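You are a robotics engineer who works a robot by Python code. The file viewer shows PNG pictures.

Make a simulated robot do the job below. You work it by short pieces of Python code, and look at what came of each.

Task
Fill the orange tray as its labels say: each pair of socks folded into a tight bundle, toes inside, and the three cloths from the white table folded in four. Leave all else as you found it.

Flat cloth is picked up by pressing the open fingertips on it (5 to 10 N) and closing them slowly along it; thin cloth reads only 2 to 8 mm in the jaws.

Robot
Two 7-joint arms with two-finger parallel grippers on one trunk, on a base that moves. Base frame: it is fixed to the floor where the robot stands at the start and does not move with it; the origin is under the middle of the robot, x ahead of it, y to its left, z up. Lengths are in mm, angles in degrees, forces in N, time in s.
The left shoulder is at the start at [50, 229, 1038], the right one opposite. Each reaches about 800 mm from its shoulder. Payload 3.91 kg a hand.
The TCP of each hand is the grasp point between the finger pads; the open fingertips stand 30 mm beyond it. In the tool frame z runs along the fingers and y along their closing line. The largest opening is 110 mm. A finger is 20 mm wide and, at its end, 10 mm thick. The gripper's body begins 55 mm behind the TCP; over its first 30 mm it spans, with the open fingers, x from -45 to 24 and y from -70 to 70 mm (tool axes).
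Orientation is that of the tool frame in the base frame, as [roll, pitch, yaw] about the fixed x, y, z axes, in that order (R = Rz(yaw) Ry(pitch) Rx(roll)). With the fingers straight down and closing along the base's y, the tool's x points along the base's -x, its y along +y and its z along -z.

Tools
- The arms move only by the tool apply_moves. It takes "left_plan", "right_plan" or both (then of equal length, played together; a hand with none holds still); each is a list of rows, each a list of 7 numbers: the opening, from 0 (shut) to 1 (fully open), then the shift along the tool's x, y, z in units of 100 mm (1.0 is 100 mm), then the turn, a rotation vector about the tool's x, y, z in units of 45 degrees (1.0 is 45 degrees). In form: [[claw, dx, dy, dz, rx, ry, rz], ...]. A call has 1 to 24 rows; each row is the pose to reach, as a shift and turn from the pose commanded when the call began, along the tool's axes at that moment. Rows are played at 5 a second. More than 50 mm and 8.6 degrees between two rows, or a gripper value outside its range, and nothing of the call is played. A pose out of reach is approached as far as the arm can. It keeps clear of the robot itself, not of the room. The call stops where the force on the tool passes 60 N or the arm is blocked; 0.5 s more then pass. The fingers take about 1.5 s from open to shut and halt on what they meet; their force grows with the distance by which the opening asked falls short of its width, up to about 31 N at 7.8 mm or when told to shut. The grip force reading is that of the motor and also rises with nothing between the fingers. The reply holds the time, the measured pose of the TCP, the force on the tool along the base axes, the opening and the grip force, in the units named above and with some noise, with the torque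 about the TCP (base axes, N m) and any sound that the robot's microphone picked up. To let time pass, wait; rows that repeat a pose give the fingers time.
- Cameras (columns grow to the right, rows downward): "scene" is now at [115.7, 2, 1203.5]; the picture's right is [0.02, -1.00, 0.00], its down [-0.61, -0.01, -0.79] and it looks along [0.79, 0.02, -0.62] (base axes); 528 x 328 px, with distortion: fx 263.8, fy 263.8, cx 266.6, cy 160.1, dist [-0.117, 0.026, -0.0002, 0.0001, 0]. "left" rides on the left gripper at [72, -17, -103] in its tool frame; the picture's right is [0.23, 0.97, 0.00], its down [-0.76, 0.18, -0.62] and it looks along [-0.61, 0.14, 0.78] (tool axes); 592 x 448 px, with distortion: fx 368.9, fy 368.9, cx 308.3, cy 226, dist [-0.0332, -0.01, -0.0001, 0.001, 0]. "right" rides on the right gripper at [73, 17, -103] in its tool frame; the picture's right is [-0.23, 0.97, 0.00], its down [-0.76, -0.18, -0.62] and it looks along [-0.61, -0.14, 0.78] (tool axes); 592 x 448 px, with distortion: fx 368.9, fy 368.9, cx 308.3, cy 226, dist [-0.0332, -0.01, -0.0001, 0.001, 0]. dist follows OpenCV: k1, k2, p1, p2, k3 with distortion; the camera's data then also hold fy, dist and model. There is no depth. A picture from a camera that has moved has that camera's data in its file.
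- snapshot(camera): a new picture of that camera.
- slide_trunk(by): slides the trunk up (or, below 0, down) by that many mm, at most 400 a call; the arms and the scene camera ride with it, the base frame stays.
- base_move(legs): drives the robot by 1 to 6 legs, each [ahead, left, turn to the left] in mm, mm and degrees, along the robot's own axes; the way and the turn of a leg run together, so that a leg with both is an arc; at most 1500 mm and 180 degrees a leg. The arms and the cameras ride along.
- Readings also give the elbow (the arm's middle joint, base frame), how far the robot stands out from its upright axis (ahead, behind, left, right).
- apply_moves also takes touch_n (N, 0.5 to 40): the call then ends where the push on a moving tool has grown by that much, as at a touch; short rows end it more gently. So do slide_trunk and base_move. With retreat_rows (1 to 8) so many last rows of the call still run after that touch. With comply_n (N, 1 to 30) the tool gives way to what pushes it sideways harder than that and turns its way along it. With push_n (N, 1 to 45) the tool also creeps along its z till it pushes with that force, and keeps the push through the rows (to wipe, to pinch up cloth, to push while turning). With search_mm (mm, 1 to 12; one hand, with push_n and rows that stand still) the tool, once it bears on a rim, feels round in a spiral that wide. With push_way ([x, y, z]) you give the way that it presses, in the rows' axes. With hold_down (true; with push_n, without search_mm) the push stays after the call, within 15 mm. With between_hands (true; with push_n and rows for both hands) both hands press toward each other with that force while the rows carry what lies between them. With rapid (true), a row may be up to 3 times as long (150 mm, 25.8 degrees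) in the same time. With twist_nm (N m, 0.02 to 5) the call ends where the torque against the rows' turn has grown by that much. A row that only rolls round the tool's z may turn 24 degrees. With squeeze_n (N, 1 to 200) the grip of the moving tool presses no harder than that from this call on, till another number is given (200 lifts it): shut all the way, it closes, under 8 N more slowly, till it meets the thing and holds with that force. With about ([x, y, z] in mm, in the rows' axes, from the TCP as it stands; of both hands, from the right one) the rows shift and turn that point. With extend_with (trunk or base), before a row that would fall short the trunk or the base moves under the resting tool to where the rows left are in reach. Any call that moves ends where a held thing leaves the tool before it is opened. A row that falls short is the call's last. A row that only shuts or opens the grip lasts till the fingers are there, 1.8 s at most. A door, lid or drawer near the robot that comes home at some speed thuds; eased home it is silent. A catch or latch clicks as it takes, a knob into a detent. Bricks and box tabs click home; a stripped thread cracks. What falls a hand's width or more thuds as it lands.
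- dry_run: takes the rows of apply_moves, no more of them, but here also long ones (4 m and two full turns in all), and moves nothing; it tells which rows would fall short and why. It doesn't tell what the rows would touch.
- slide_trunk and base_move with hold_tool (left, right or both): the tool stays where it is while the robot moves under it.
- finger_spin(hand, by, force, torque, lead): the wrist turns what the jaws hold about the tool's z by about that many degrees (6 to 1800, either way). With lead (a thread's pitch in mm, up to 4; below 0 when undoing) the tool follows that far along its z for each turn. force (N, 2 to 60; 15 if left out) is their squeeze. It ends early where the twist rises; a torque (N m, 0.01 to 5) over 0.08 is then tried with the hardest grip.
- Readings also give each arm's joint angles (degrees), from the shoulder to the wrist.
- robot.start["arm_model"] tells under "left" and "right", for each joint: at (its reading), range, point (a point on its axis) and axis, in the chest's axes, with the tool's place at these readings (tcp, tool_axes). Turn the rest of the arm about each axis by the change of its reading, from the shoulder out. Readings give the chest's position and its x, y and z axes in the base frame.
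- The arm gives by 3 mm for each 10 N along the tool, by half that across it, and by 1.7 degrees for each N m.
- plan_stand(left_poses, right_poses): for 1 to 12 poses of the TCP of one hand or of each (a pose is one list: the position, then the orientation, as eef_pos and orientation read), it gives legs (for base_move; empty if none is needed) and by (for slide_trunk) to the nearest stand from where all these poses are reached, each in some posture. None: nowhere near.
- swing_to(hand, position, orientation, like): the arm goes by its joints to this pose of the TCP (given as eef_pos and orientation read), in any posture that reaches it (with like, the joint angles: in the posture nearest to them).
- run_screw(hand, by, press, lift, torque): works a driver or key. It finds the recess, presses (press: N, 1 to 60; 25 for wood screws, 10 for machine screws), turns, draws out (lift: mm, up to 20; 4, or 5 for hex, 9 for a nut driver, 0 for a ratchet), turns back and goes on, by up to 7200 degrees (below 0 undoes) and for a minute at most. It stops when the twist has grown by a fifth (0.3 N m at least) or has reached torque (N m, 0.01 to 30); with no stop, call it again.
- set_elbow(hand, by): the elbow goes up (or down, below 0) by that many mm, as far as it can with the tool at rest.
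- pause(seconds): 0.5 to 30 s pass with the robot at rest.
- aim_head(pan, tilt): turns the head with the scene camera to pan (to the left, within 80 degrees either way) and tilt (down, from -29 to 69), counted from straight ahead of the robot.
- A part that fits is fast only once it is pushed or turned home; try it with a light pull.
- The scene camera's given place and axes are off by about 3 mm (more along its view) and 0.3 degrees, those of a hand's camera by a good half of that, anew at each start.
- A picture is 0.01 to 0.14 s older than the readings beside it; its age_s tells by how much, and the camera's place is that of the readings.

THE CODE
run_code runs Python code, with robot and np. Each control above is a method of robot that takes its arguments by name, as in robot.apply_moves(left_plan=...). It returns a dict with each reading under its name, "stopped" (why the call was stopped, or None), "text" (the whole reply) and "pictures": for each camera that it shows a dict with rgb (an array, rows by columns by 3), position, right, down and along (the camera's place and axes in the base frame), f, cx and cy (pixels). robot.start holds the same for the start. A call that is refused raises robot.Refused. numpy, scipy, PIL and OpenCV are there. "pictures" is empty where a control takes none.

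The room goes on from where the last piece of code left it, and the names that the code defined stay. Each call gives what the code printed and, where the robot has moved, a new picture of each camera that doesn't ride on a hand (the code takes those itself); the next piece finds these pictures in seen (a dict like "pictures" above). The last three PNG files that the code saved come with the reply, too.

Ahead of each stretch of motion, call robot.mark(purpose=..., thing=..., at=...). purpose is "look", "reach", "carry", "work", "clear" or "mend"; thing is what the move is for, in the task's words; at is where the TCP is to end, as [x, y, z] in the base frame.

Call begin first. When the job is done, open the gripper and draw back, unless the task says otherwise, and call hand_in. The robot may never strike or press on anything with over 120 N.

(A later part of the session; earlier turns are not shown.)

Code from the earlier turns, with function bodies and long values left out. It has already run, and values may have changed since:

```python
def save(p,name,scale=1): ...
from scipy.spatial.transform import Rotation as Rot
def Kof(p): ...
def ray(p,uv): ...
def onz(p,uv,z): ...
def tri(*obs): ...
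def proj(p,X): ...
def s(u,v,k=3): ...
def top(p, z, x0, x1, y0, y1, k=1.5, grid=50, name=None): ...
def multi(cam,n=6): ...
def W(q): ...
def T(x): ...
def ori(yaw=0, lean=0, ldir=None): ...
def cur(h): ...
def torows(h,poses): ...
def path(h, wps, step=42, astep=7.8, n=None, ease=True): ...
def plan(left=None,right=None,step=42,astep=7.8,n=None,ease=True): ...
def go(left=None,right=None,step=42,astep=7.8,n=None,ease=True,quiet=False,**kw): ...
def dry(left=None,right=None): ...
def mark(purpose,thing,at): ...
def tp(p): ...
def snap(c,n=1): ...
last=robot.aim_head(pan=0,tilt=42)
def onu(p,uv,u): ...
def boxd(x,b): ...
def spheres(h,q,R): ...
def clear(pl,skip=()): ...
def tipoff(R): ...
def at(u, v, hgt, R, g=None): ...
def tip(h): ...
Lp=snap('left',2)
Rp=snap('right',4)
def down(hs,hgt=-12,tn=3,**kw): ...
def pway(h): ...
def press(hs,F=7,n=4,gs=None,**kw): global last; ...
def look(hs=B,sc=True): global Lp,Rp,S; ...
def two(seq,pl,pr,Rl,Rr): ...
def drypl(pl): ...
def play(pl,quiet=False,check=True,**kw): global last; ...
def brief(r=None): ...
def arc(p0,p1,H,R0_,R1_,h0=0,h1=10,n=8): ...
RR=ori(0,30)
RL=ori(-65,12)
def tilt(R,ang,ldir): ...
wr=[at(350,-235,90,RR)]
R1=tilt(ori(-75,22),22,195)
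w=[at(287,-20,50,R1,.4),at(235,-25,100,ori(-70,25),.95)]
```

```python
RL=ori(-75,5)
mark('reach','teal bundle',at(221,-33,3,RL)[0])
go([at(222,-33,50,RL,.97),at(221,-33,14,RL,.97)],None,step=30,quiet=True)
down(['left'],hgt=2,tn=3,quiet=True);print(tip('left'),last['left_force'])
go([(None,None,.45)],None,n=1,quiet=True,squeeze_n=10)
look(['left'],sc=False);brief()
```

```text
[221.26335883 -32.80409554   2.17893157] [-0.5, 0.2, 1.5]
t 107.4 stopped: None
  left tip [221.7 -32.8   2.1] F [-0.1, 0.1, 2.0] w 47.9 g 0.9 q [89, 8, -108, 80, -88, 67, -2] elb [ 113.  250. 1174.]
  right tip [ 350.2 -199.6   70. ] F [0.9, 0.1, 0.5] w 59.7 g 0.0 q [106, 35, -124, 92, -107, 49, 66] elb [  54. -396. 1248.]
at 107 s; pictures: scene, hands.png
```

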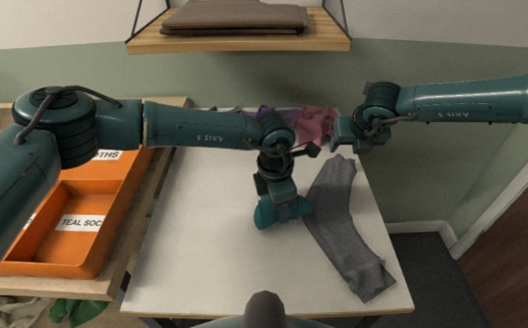

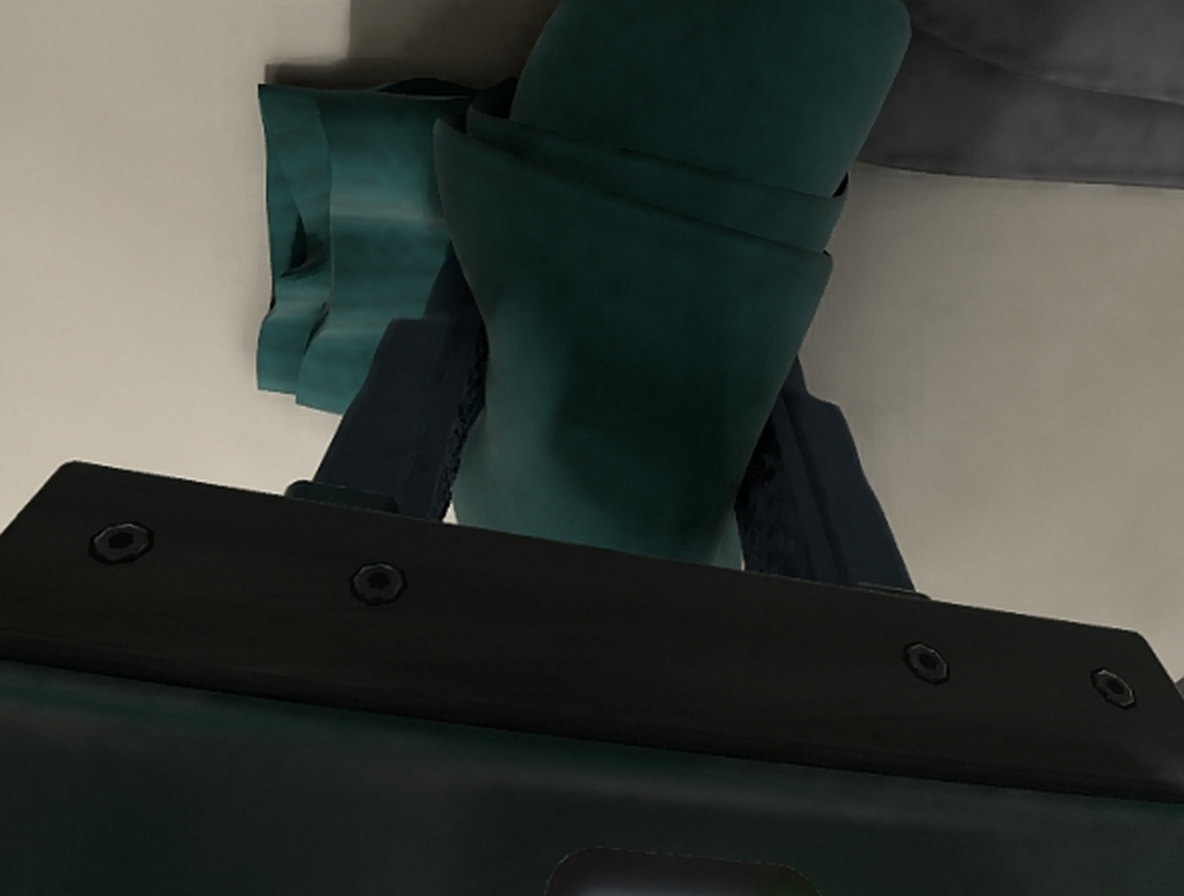

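```python
go([(None,None,.22)],None,n=1,quiet=True)
look(['left'],sc=False);brief()
```

```text
t 109.8 stopped: None
  left tip [221.4 -33.1   3.1] F [-0.1, 0.4, 2.6] w 25.8 g 5.3 q [89, 8, -108, 80, -88, 67, -2] elb [ 113.  250. 1175.]
  right tip [ 350.2 -199.6   70.1] F [0.8, 0.1, 0.3] w 59.7 g 0.2 q [106, 35, -124, 92, -107, 49, 66] elb [  54. -395. 1248.]
at 110 s; pictures: scene, hands.png
```

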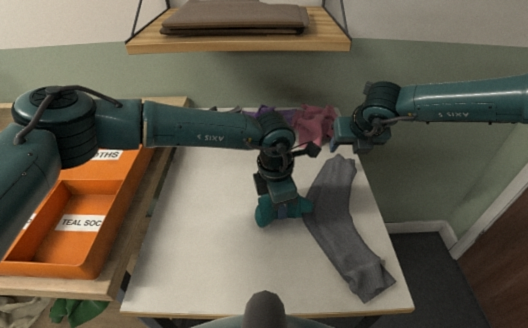

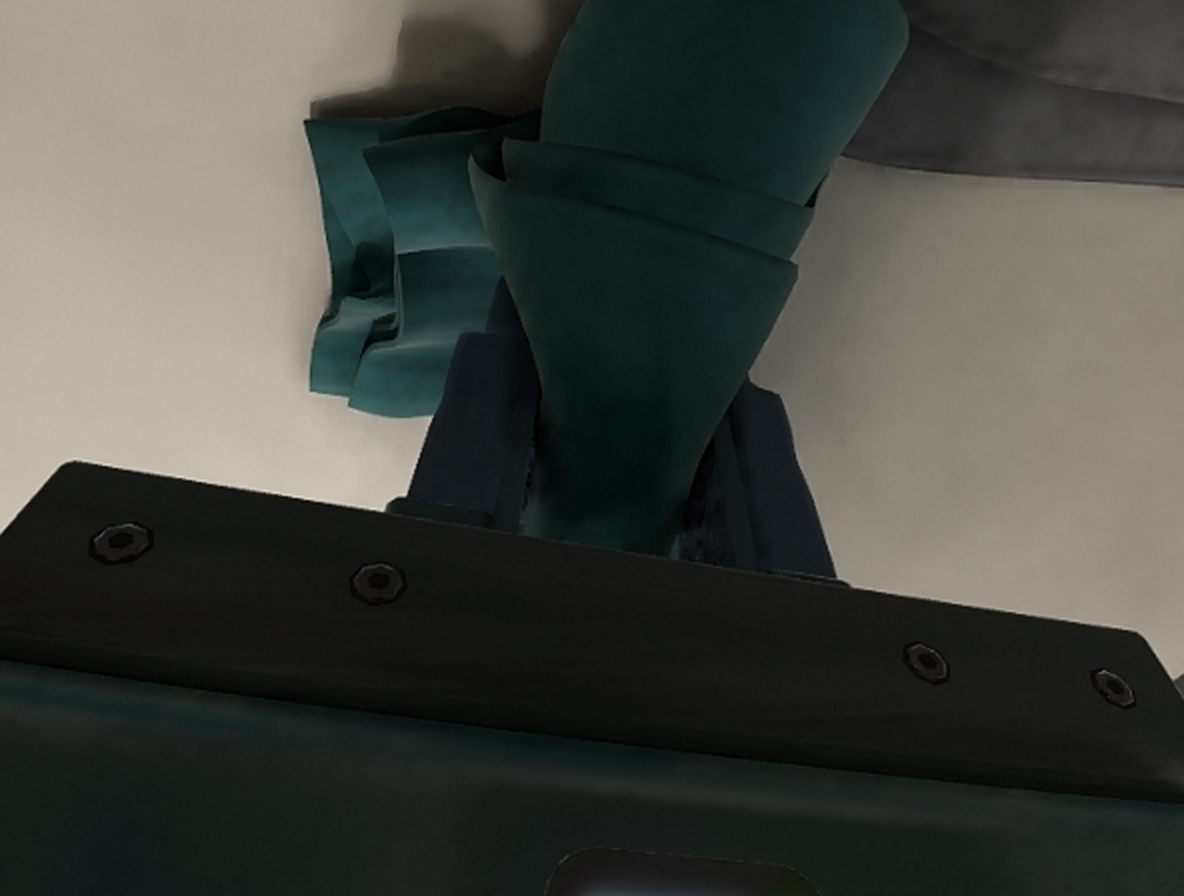

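```python
RL=ori(-88,3)
w=[at(219,-28,70,ori(-75,5)),at(185,110,160,ori(-80,4)),at(135,300,165,RL),at(118,375,150,RL)]
print(clear(plan(w,None)))
mark('carry','teal bundle to the TEAL SOCKS compartment',at(130,375,48,RL)[0])
go(w,None,step=36)
look(['left'])
top(Lp,960,0,280,250,500,k=3,grid=20,name='top.png');
```

```text
{'hands': (16, 0)}
t 113.5 stopped: None
  left tip [119.2 375.9 149.2] F [-0.4, 0.2, -0.6] w 25.1 g 4.0 q [110, 83, -103, 116, -82, 94, -54] elb [-139.  533. 1203.]
  right tip [ 350.4 -199.7   69.9] F [1.1, 0.0, 0.4] w 59.7 g 0.1 q [106, 35, -124, 92, -107, 49, 66] elb [  54. -396. 1248.]
at 114 s; pictures: scene, hands.png, scene.png, top.png
```

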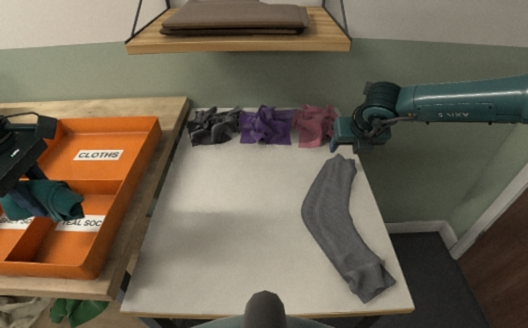

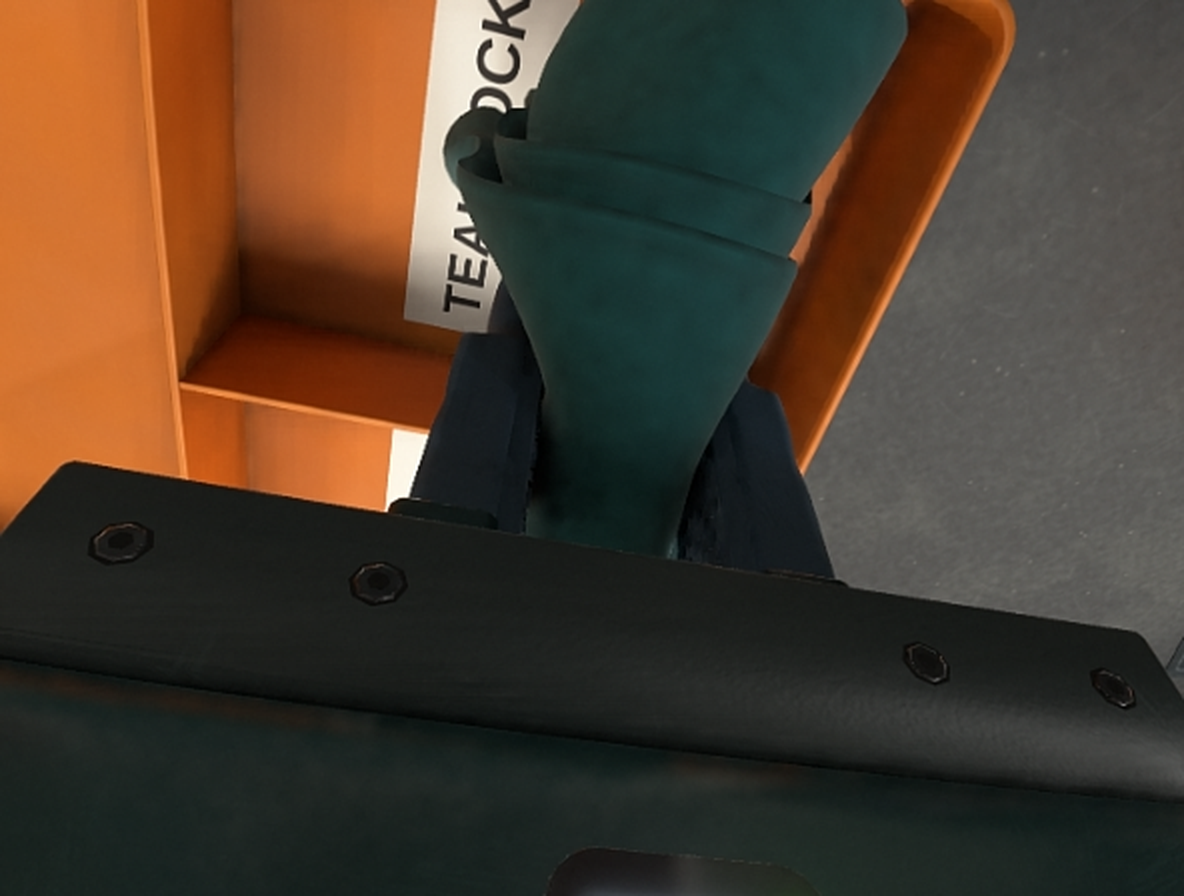

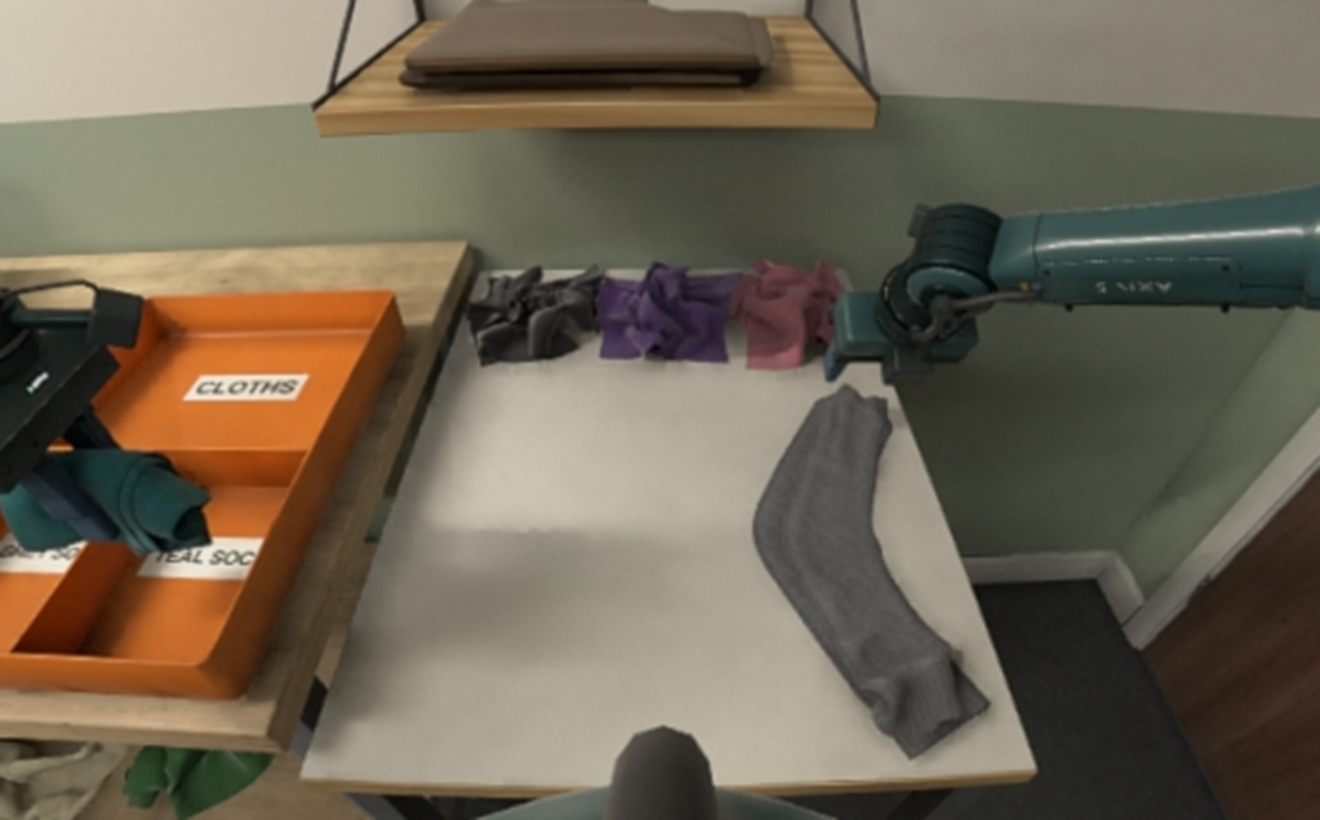

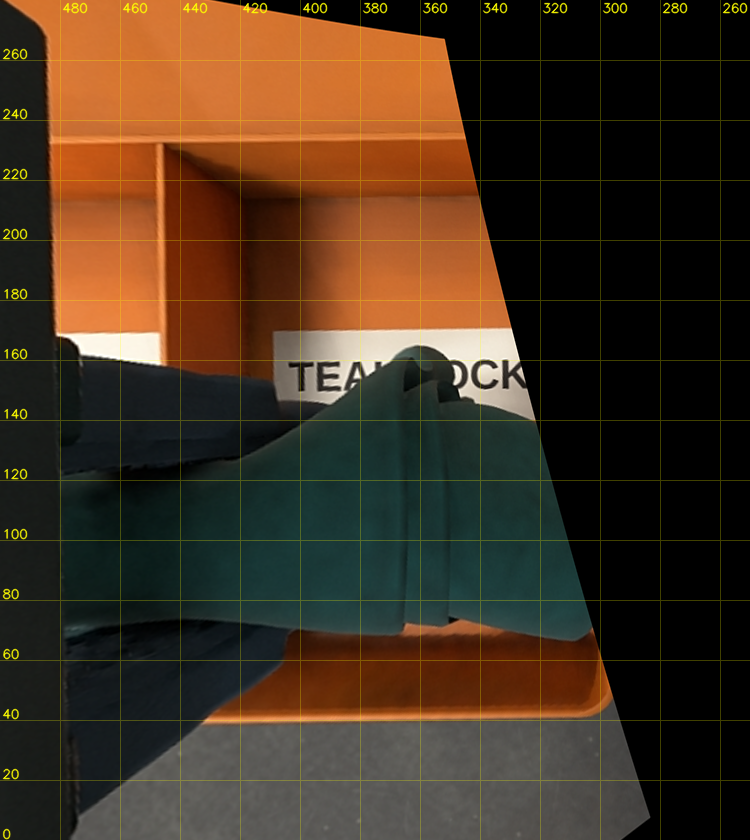

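```python
RL=ori(-90,0)
go([at(108,379,88,RL),at(130,379,64,RL),at(150,379,54,RL)],None,step=16,quiet=True)
go([at(154,379,46,RL)],None,step=5,touch_n=3)
mark('clear','teal bundle',at(154,379,150,RL)[0])
go([(None,None,.62)],None,n=1,quiet=True)
go([at(154,379,115,RL,.7),at(140,340,175,ori(-85,8),.7)],None,step=30)
look(['left'])
top(Lp,925,20,260,280,470,k=4,grid=20,name='top.png');
```

```text
t 117.4 stopped: stopped in row 4 (left hand): the force on the tool changed by as much as was asked; the commanded pose now lies on the row's line, as far along as the tool got
  left tip [152.1 377.9  52.6] F [-0.2, 0.3, 2.1] w 25.1 g 4.3 q [101, 76, -112, 110, -92, 78, -56] elb [-103.  524. 1197.]
  right tip [ 350.2 -199.8   69.9] F [1.0, 0.0, 0.4] w 59.7 g 0.1 q [106, 35, -124, 92, -107, 49, 66] elb [  54. -395. 1248.]
t 120.0 stopped: None
  left tip [140.3 339.9 175.3] F [-0.3, 0.3, -0.2] w 76.8 g 0.1 q [110, 77, -100, 113, -76, 92, -48] elb [-112.  526. 1214.]
  right tip [ 350.3 -199.6   69.9] F [1.1, -0.2, 0.4] w 59.7 g 0.1 q [106, 35, -124, 92, -107, 49, 66] elb [  54. -395. 1248.]
at 120 s; pictures: scene, hands.png, scene.png, top.png
```

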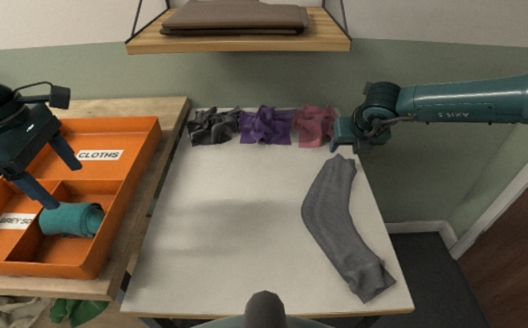

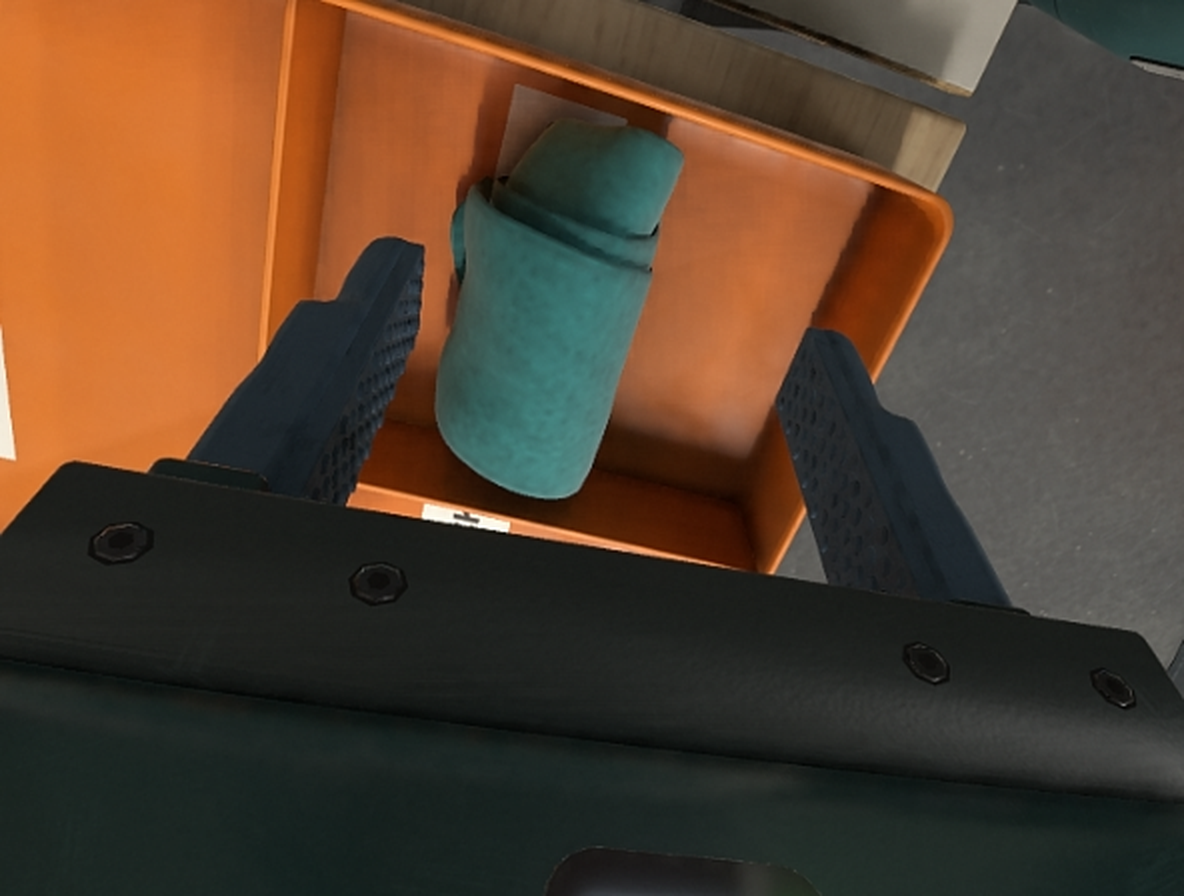

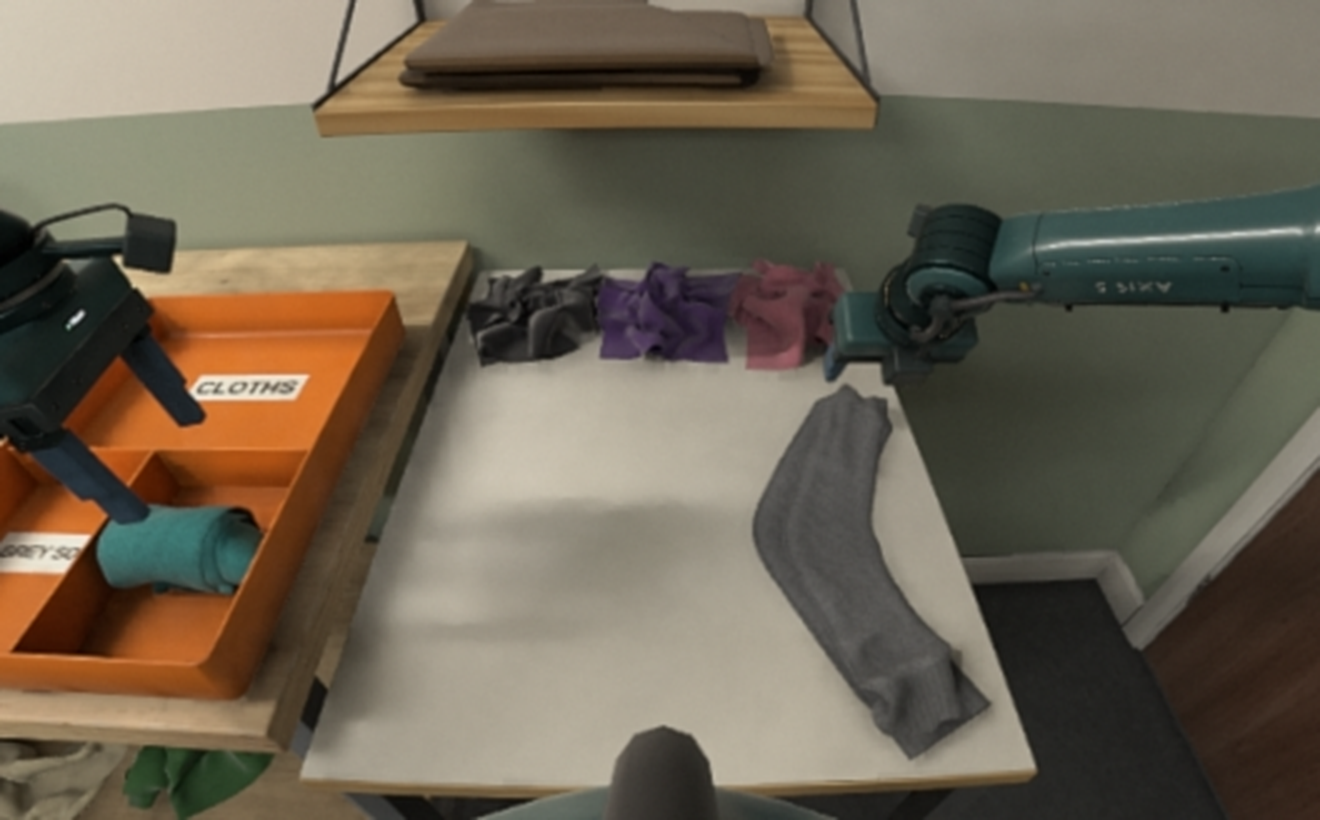

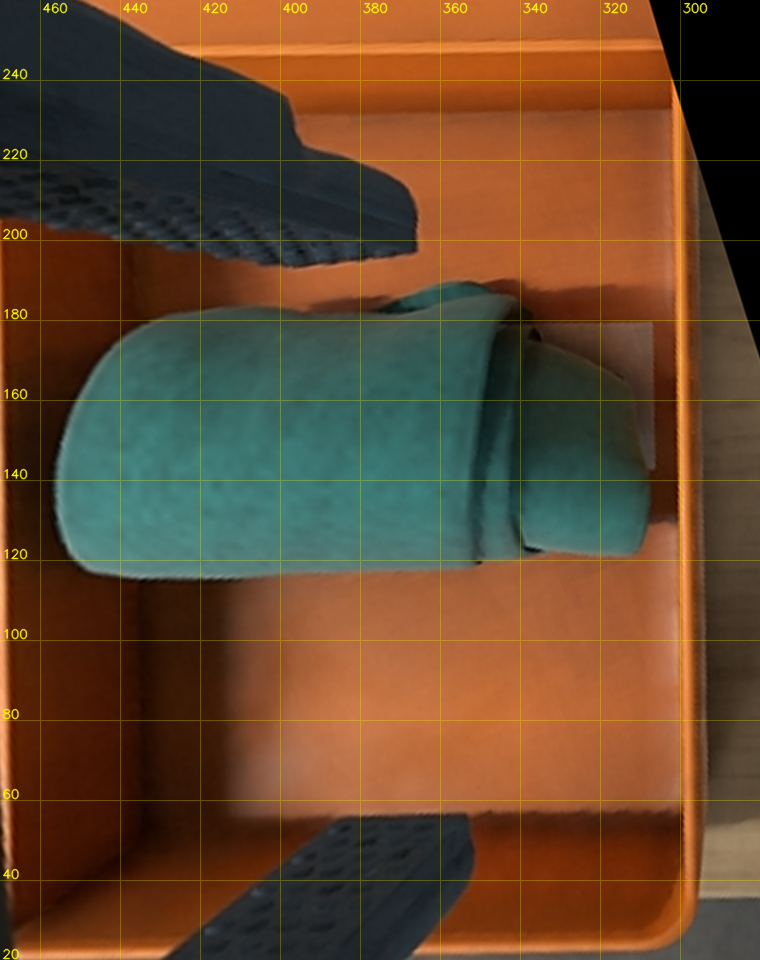

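```python
RR=ori(64,25)
w=[at(372,-208,45,ori(45,27),.4),at(378,-211,16,RR,.36)]
print(clear(plan(None,w)))
mark('reach','toes of the grey pair',at(378,-211,0,RR)[0])
go(None,w,quiet=True)
look(['right'],sc=False)
im=top(Rp,868,280,460,-300,-100,k=4,grid=20,name='top.png');
```

```text
{'r:shelf': (67, 0)}
at 123 s; pictures: scene, hands.png, top.png
```

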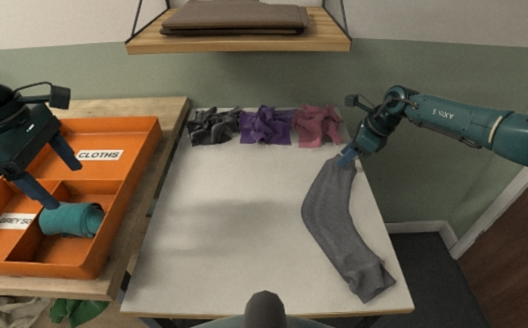

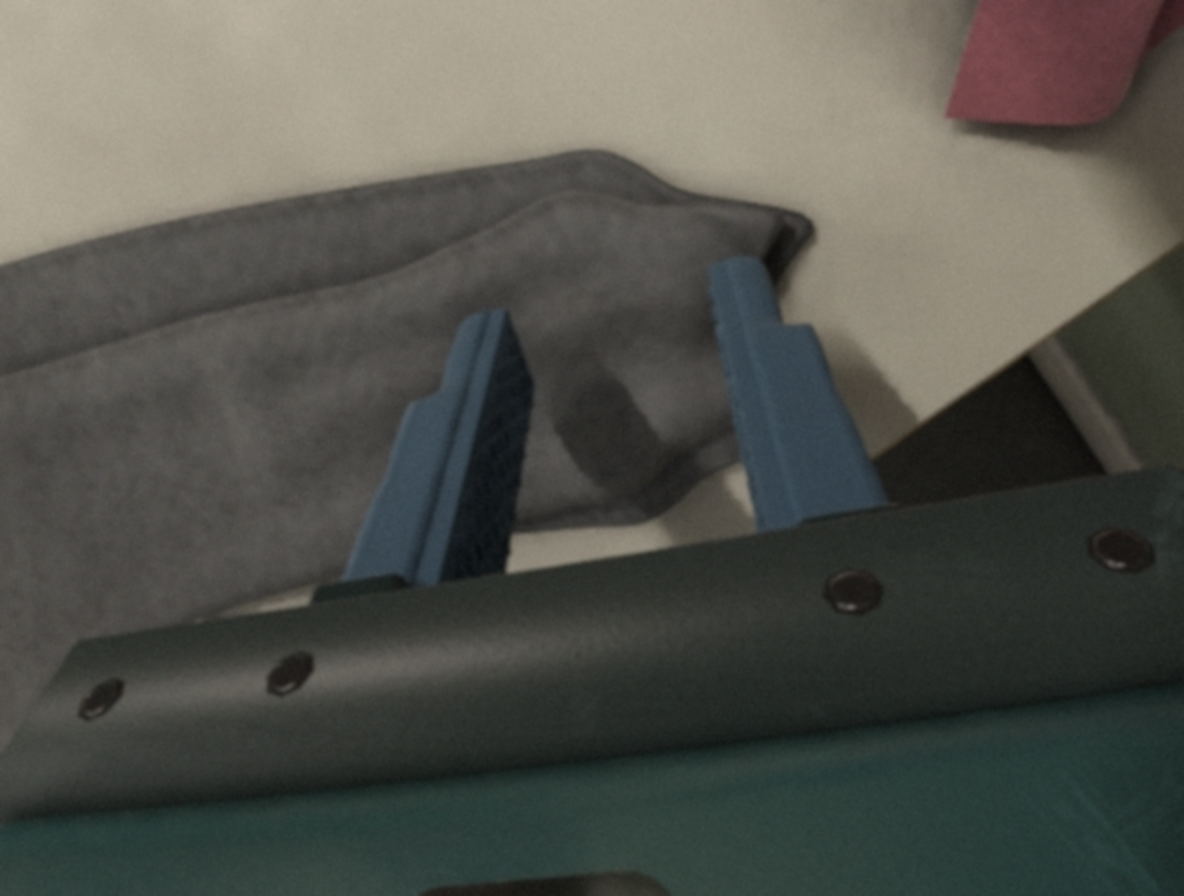

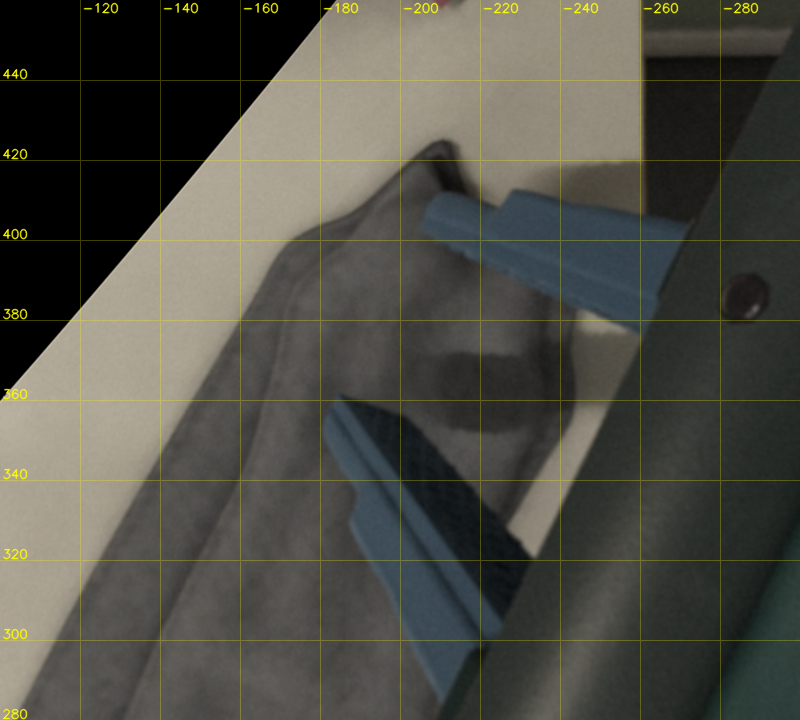

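```python
go(None,[at(375,-210,-10,RR)],step=5,ease=False,touch_n=3,quiet=True);print(tip('right'))
press(['right'],F=9,gs=[1,1,1,.5,0,0])
R1=tilt(ori(64,15),30,-26)
w=arc(tip('right'),(255,-148),48,RR,R1,h1=16)
print(clear(plan(None,w)));print(drypl(plan(None,w)))
look(['right'],sc=False)
```

```text
[ 376.50119623 -210.49549846    1.11110046]
t 126.7 stopped: None
  left tip [139.7 340.4 175.1] F [-0.3, -0.1, -0.4] w 76.8 g 0.0 q [110, 77, -100, 113, -76, 92, -48] elb [-112.  526. 1214.]
  right tip [ 377.  -210.1    0.6] F [-0.1, 0.4, 9.4] w 4.9 g 30.9 q [83, 32, -103, 56, -65, 55, -50] elb [  67. -381. 1151.]
{'r:table': (44, 5)}
every row is in reach
at 127 s; pictures: scene, hands.png
```

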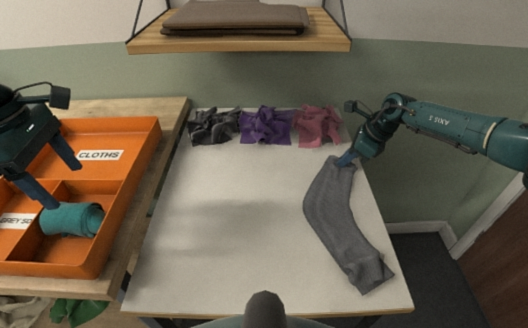

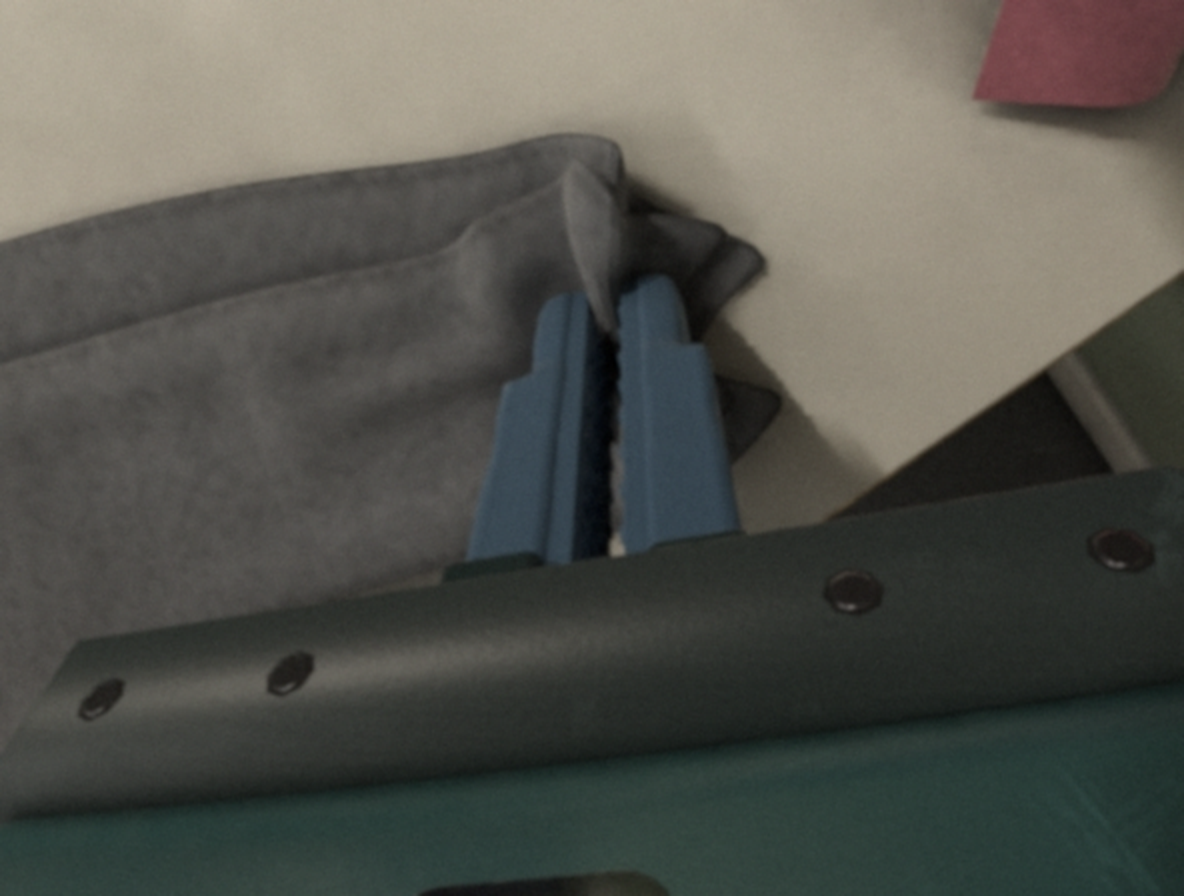

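```python
w=arc(tip('right'),(272,-158),42,RR,R1,h1=14)
mark('work','fold the grey toes in',w[-1][0])
go(None,w,step=16)
look(['right'],sc=False)
```

```text
t 129.6 stopped: None
  left tip [140.5 340.2 175. ] F [-0.3, 0.0, -0.5] w 76.8 g 0.0 q [110, 77, -100, 113, -76, 92, -48] elb [-112.  526. 1215.]
  right tip [ 272.1 -158.7   10.3] F [2.4, -0.6, 4.0] w 4.6 g 30.5 q [96, 36, -123, 109, -134, 56, 26] elb [  58. -400. 1206.]
at 130 s; pictures: scene, hands.png
```

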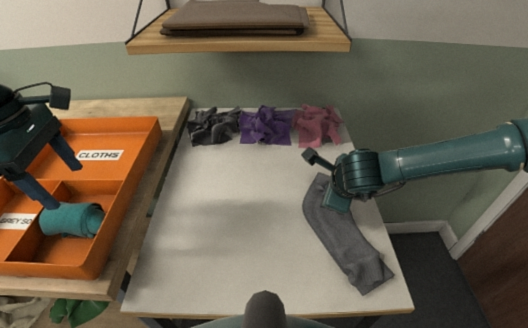

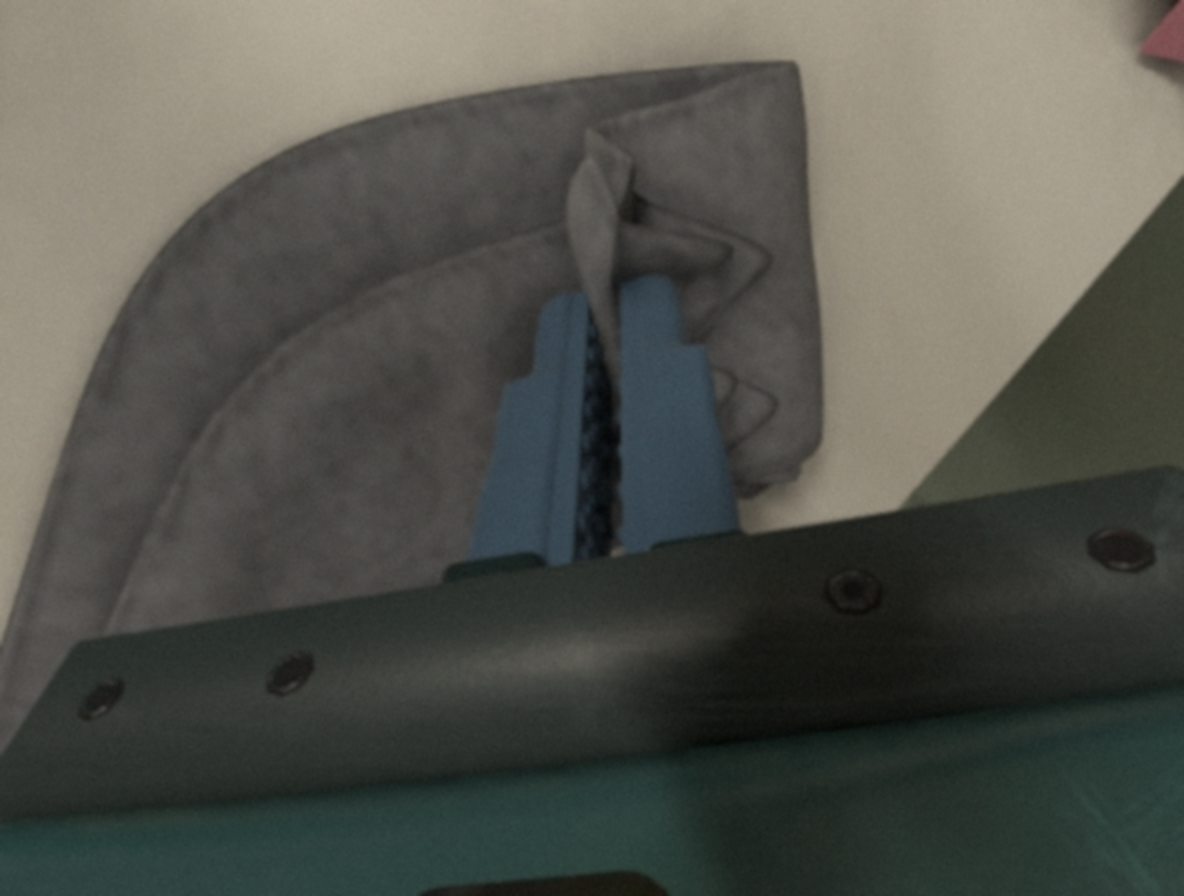

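```python
mark('clear','grey toes',at(255,-150,50,R1)[0])
go(None,[at(268,-156,18,R1,.2)],n=1,quiet=True)
go(None,[at(262,-153,24,R1,.3),at(250,-147,55,R1,.4)],step=14,quiet=True)
RR=ori(64,22)
mark('reach','folded end of the grey pair',at(300,-172,0,RR)[0])
go(None,[at(292,-168,65,RR,.42)],quiet=True)
look(['right'],sc=False)
top(Rp,874,170,380,-260,-50,k=4,grid=20,name='top.png');
```

```text
at 133 s; pictures: scene, hands.png, top.png
```

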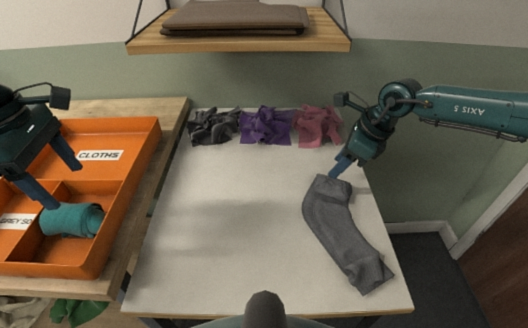

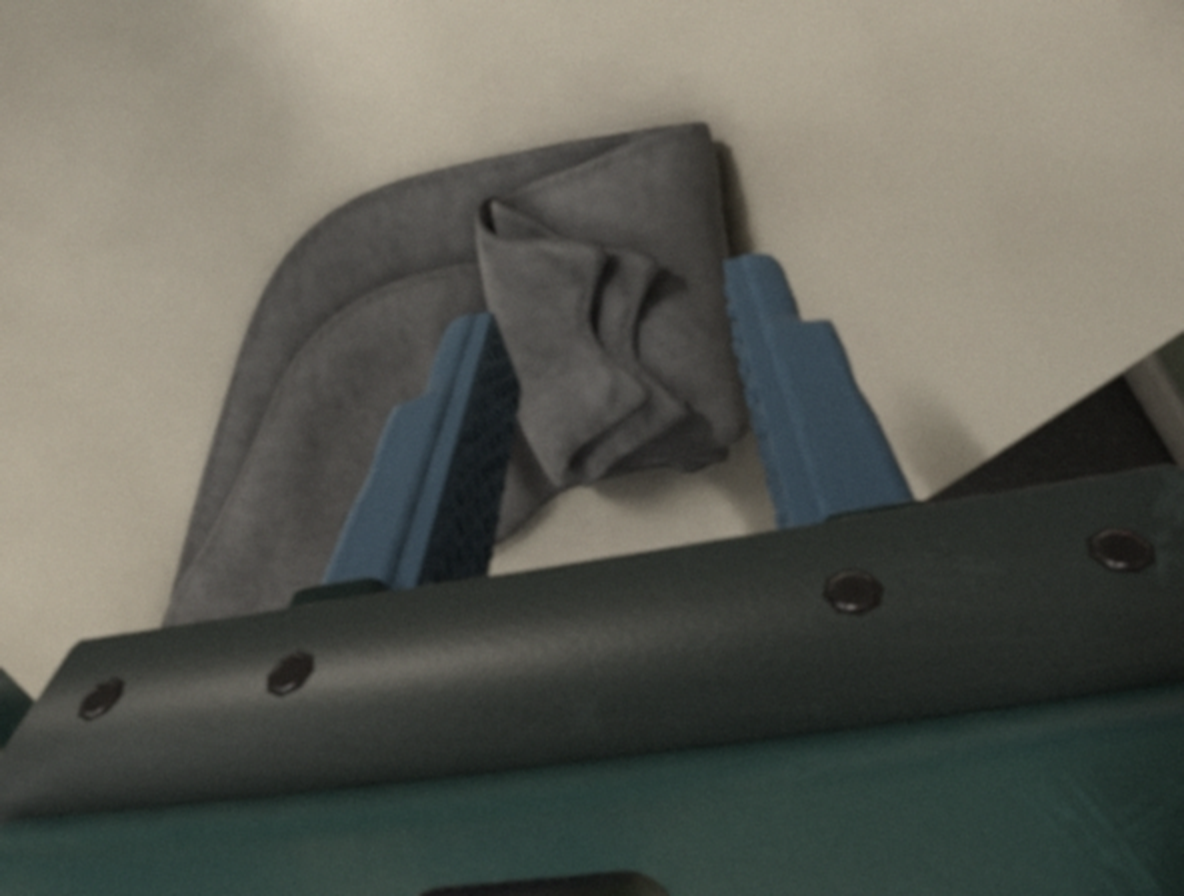

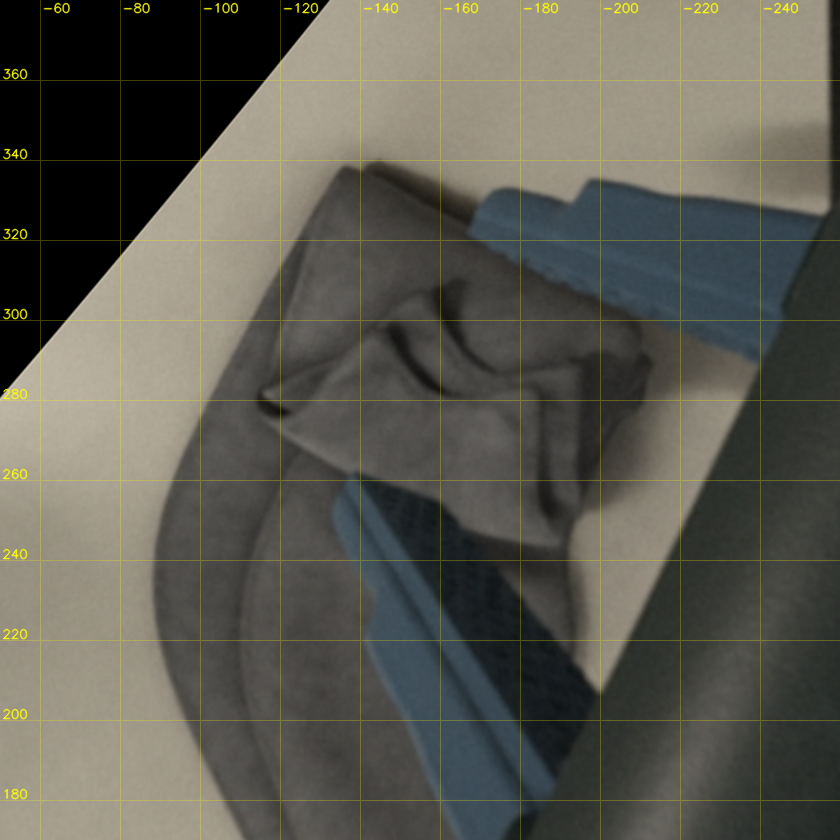

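```python
go(None,[at(307,-168,26,RR,.34)],quiet=True)
down(['right'],quiet=True);print(tip('right'))
press(['right'],F=8,gs=[1,1,1,.5,0,0])
look(['right'],sc=False)
```

```text
[ 306.70873886 -168.60044206    8.38767398]
t 142.6 stopped: None
  left tip [139.9 340.3 175.1] F [-0.5, 0.1, -0.5] w 76.8 g 0.1 q [110, 77, -100, 113, -76, 92, -48] elb [-112.  526. 1215.]
  right tip [ 306.3 -167.2    6.7] F [-1.4, 0.2, 7.6] w 7.2 g 4.0 q [90, 38, -112, 81, -75, 49, -28] elb [  53. -408. 1182.]
at 143 s; pictures: scene, hands.png
```

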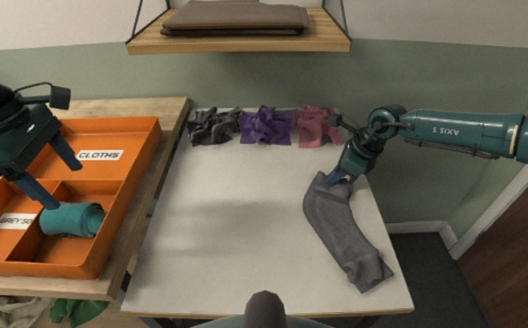

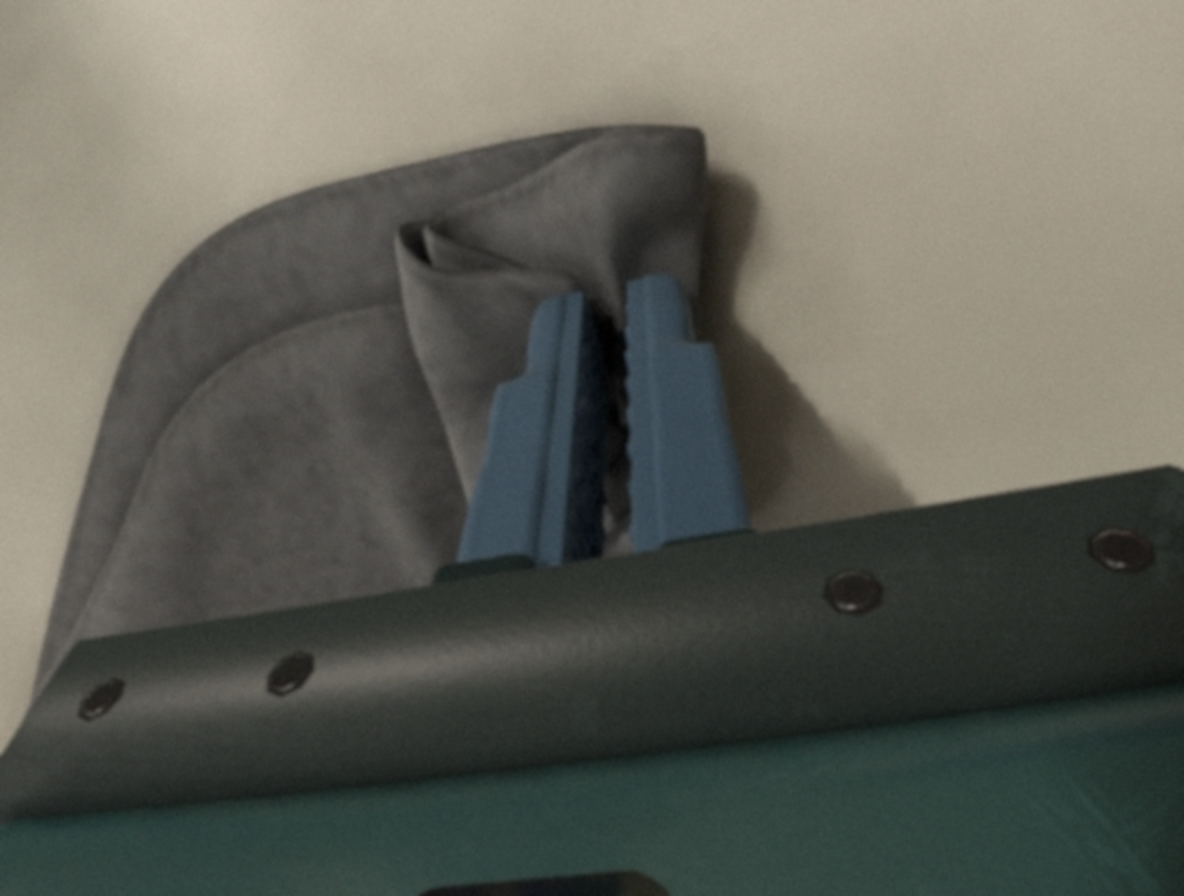

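```python
R1=tilt(ori(92,12),35,2)
w=arc(tip('right'),(186,-141),42,RR,R1,h0=7,h1=26)
print(clear(plan(None,w)))
mark('work','roll the grey packet over',w[-1][0])
go(None,w,step=14)
look(['right'])
```

```text
{'r:table': (47, 6)}
t 145.8 stopped: None
  left tip [140.5 340.2 174.9] F [-0.4, 0.0, -0.4] w 76.8 g 0.2 q [110, 77, -100, 113, -76, 92, -48] elb [-112.  526. 1213.]
  right tip [ 186.2 -141.7   21.5] F [1.2, -0.3, 0.6] w 2.7 g 26.3 q [95, 48, -124, 130, -149, 54, 10] elb [  17. -451. 1193.]
at 146 s; pictures: scene, hands.png, scene.png
```

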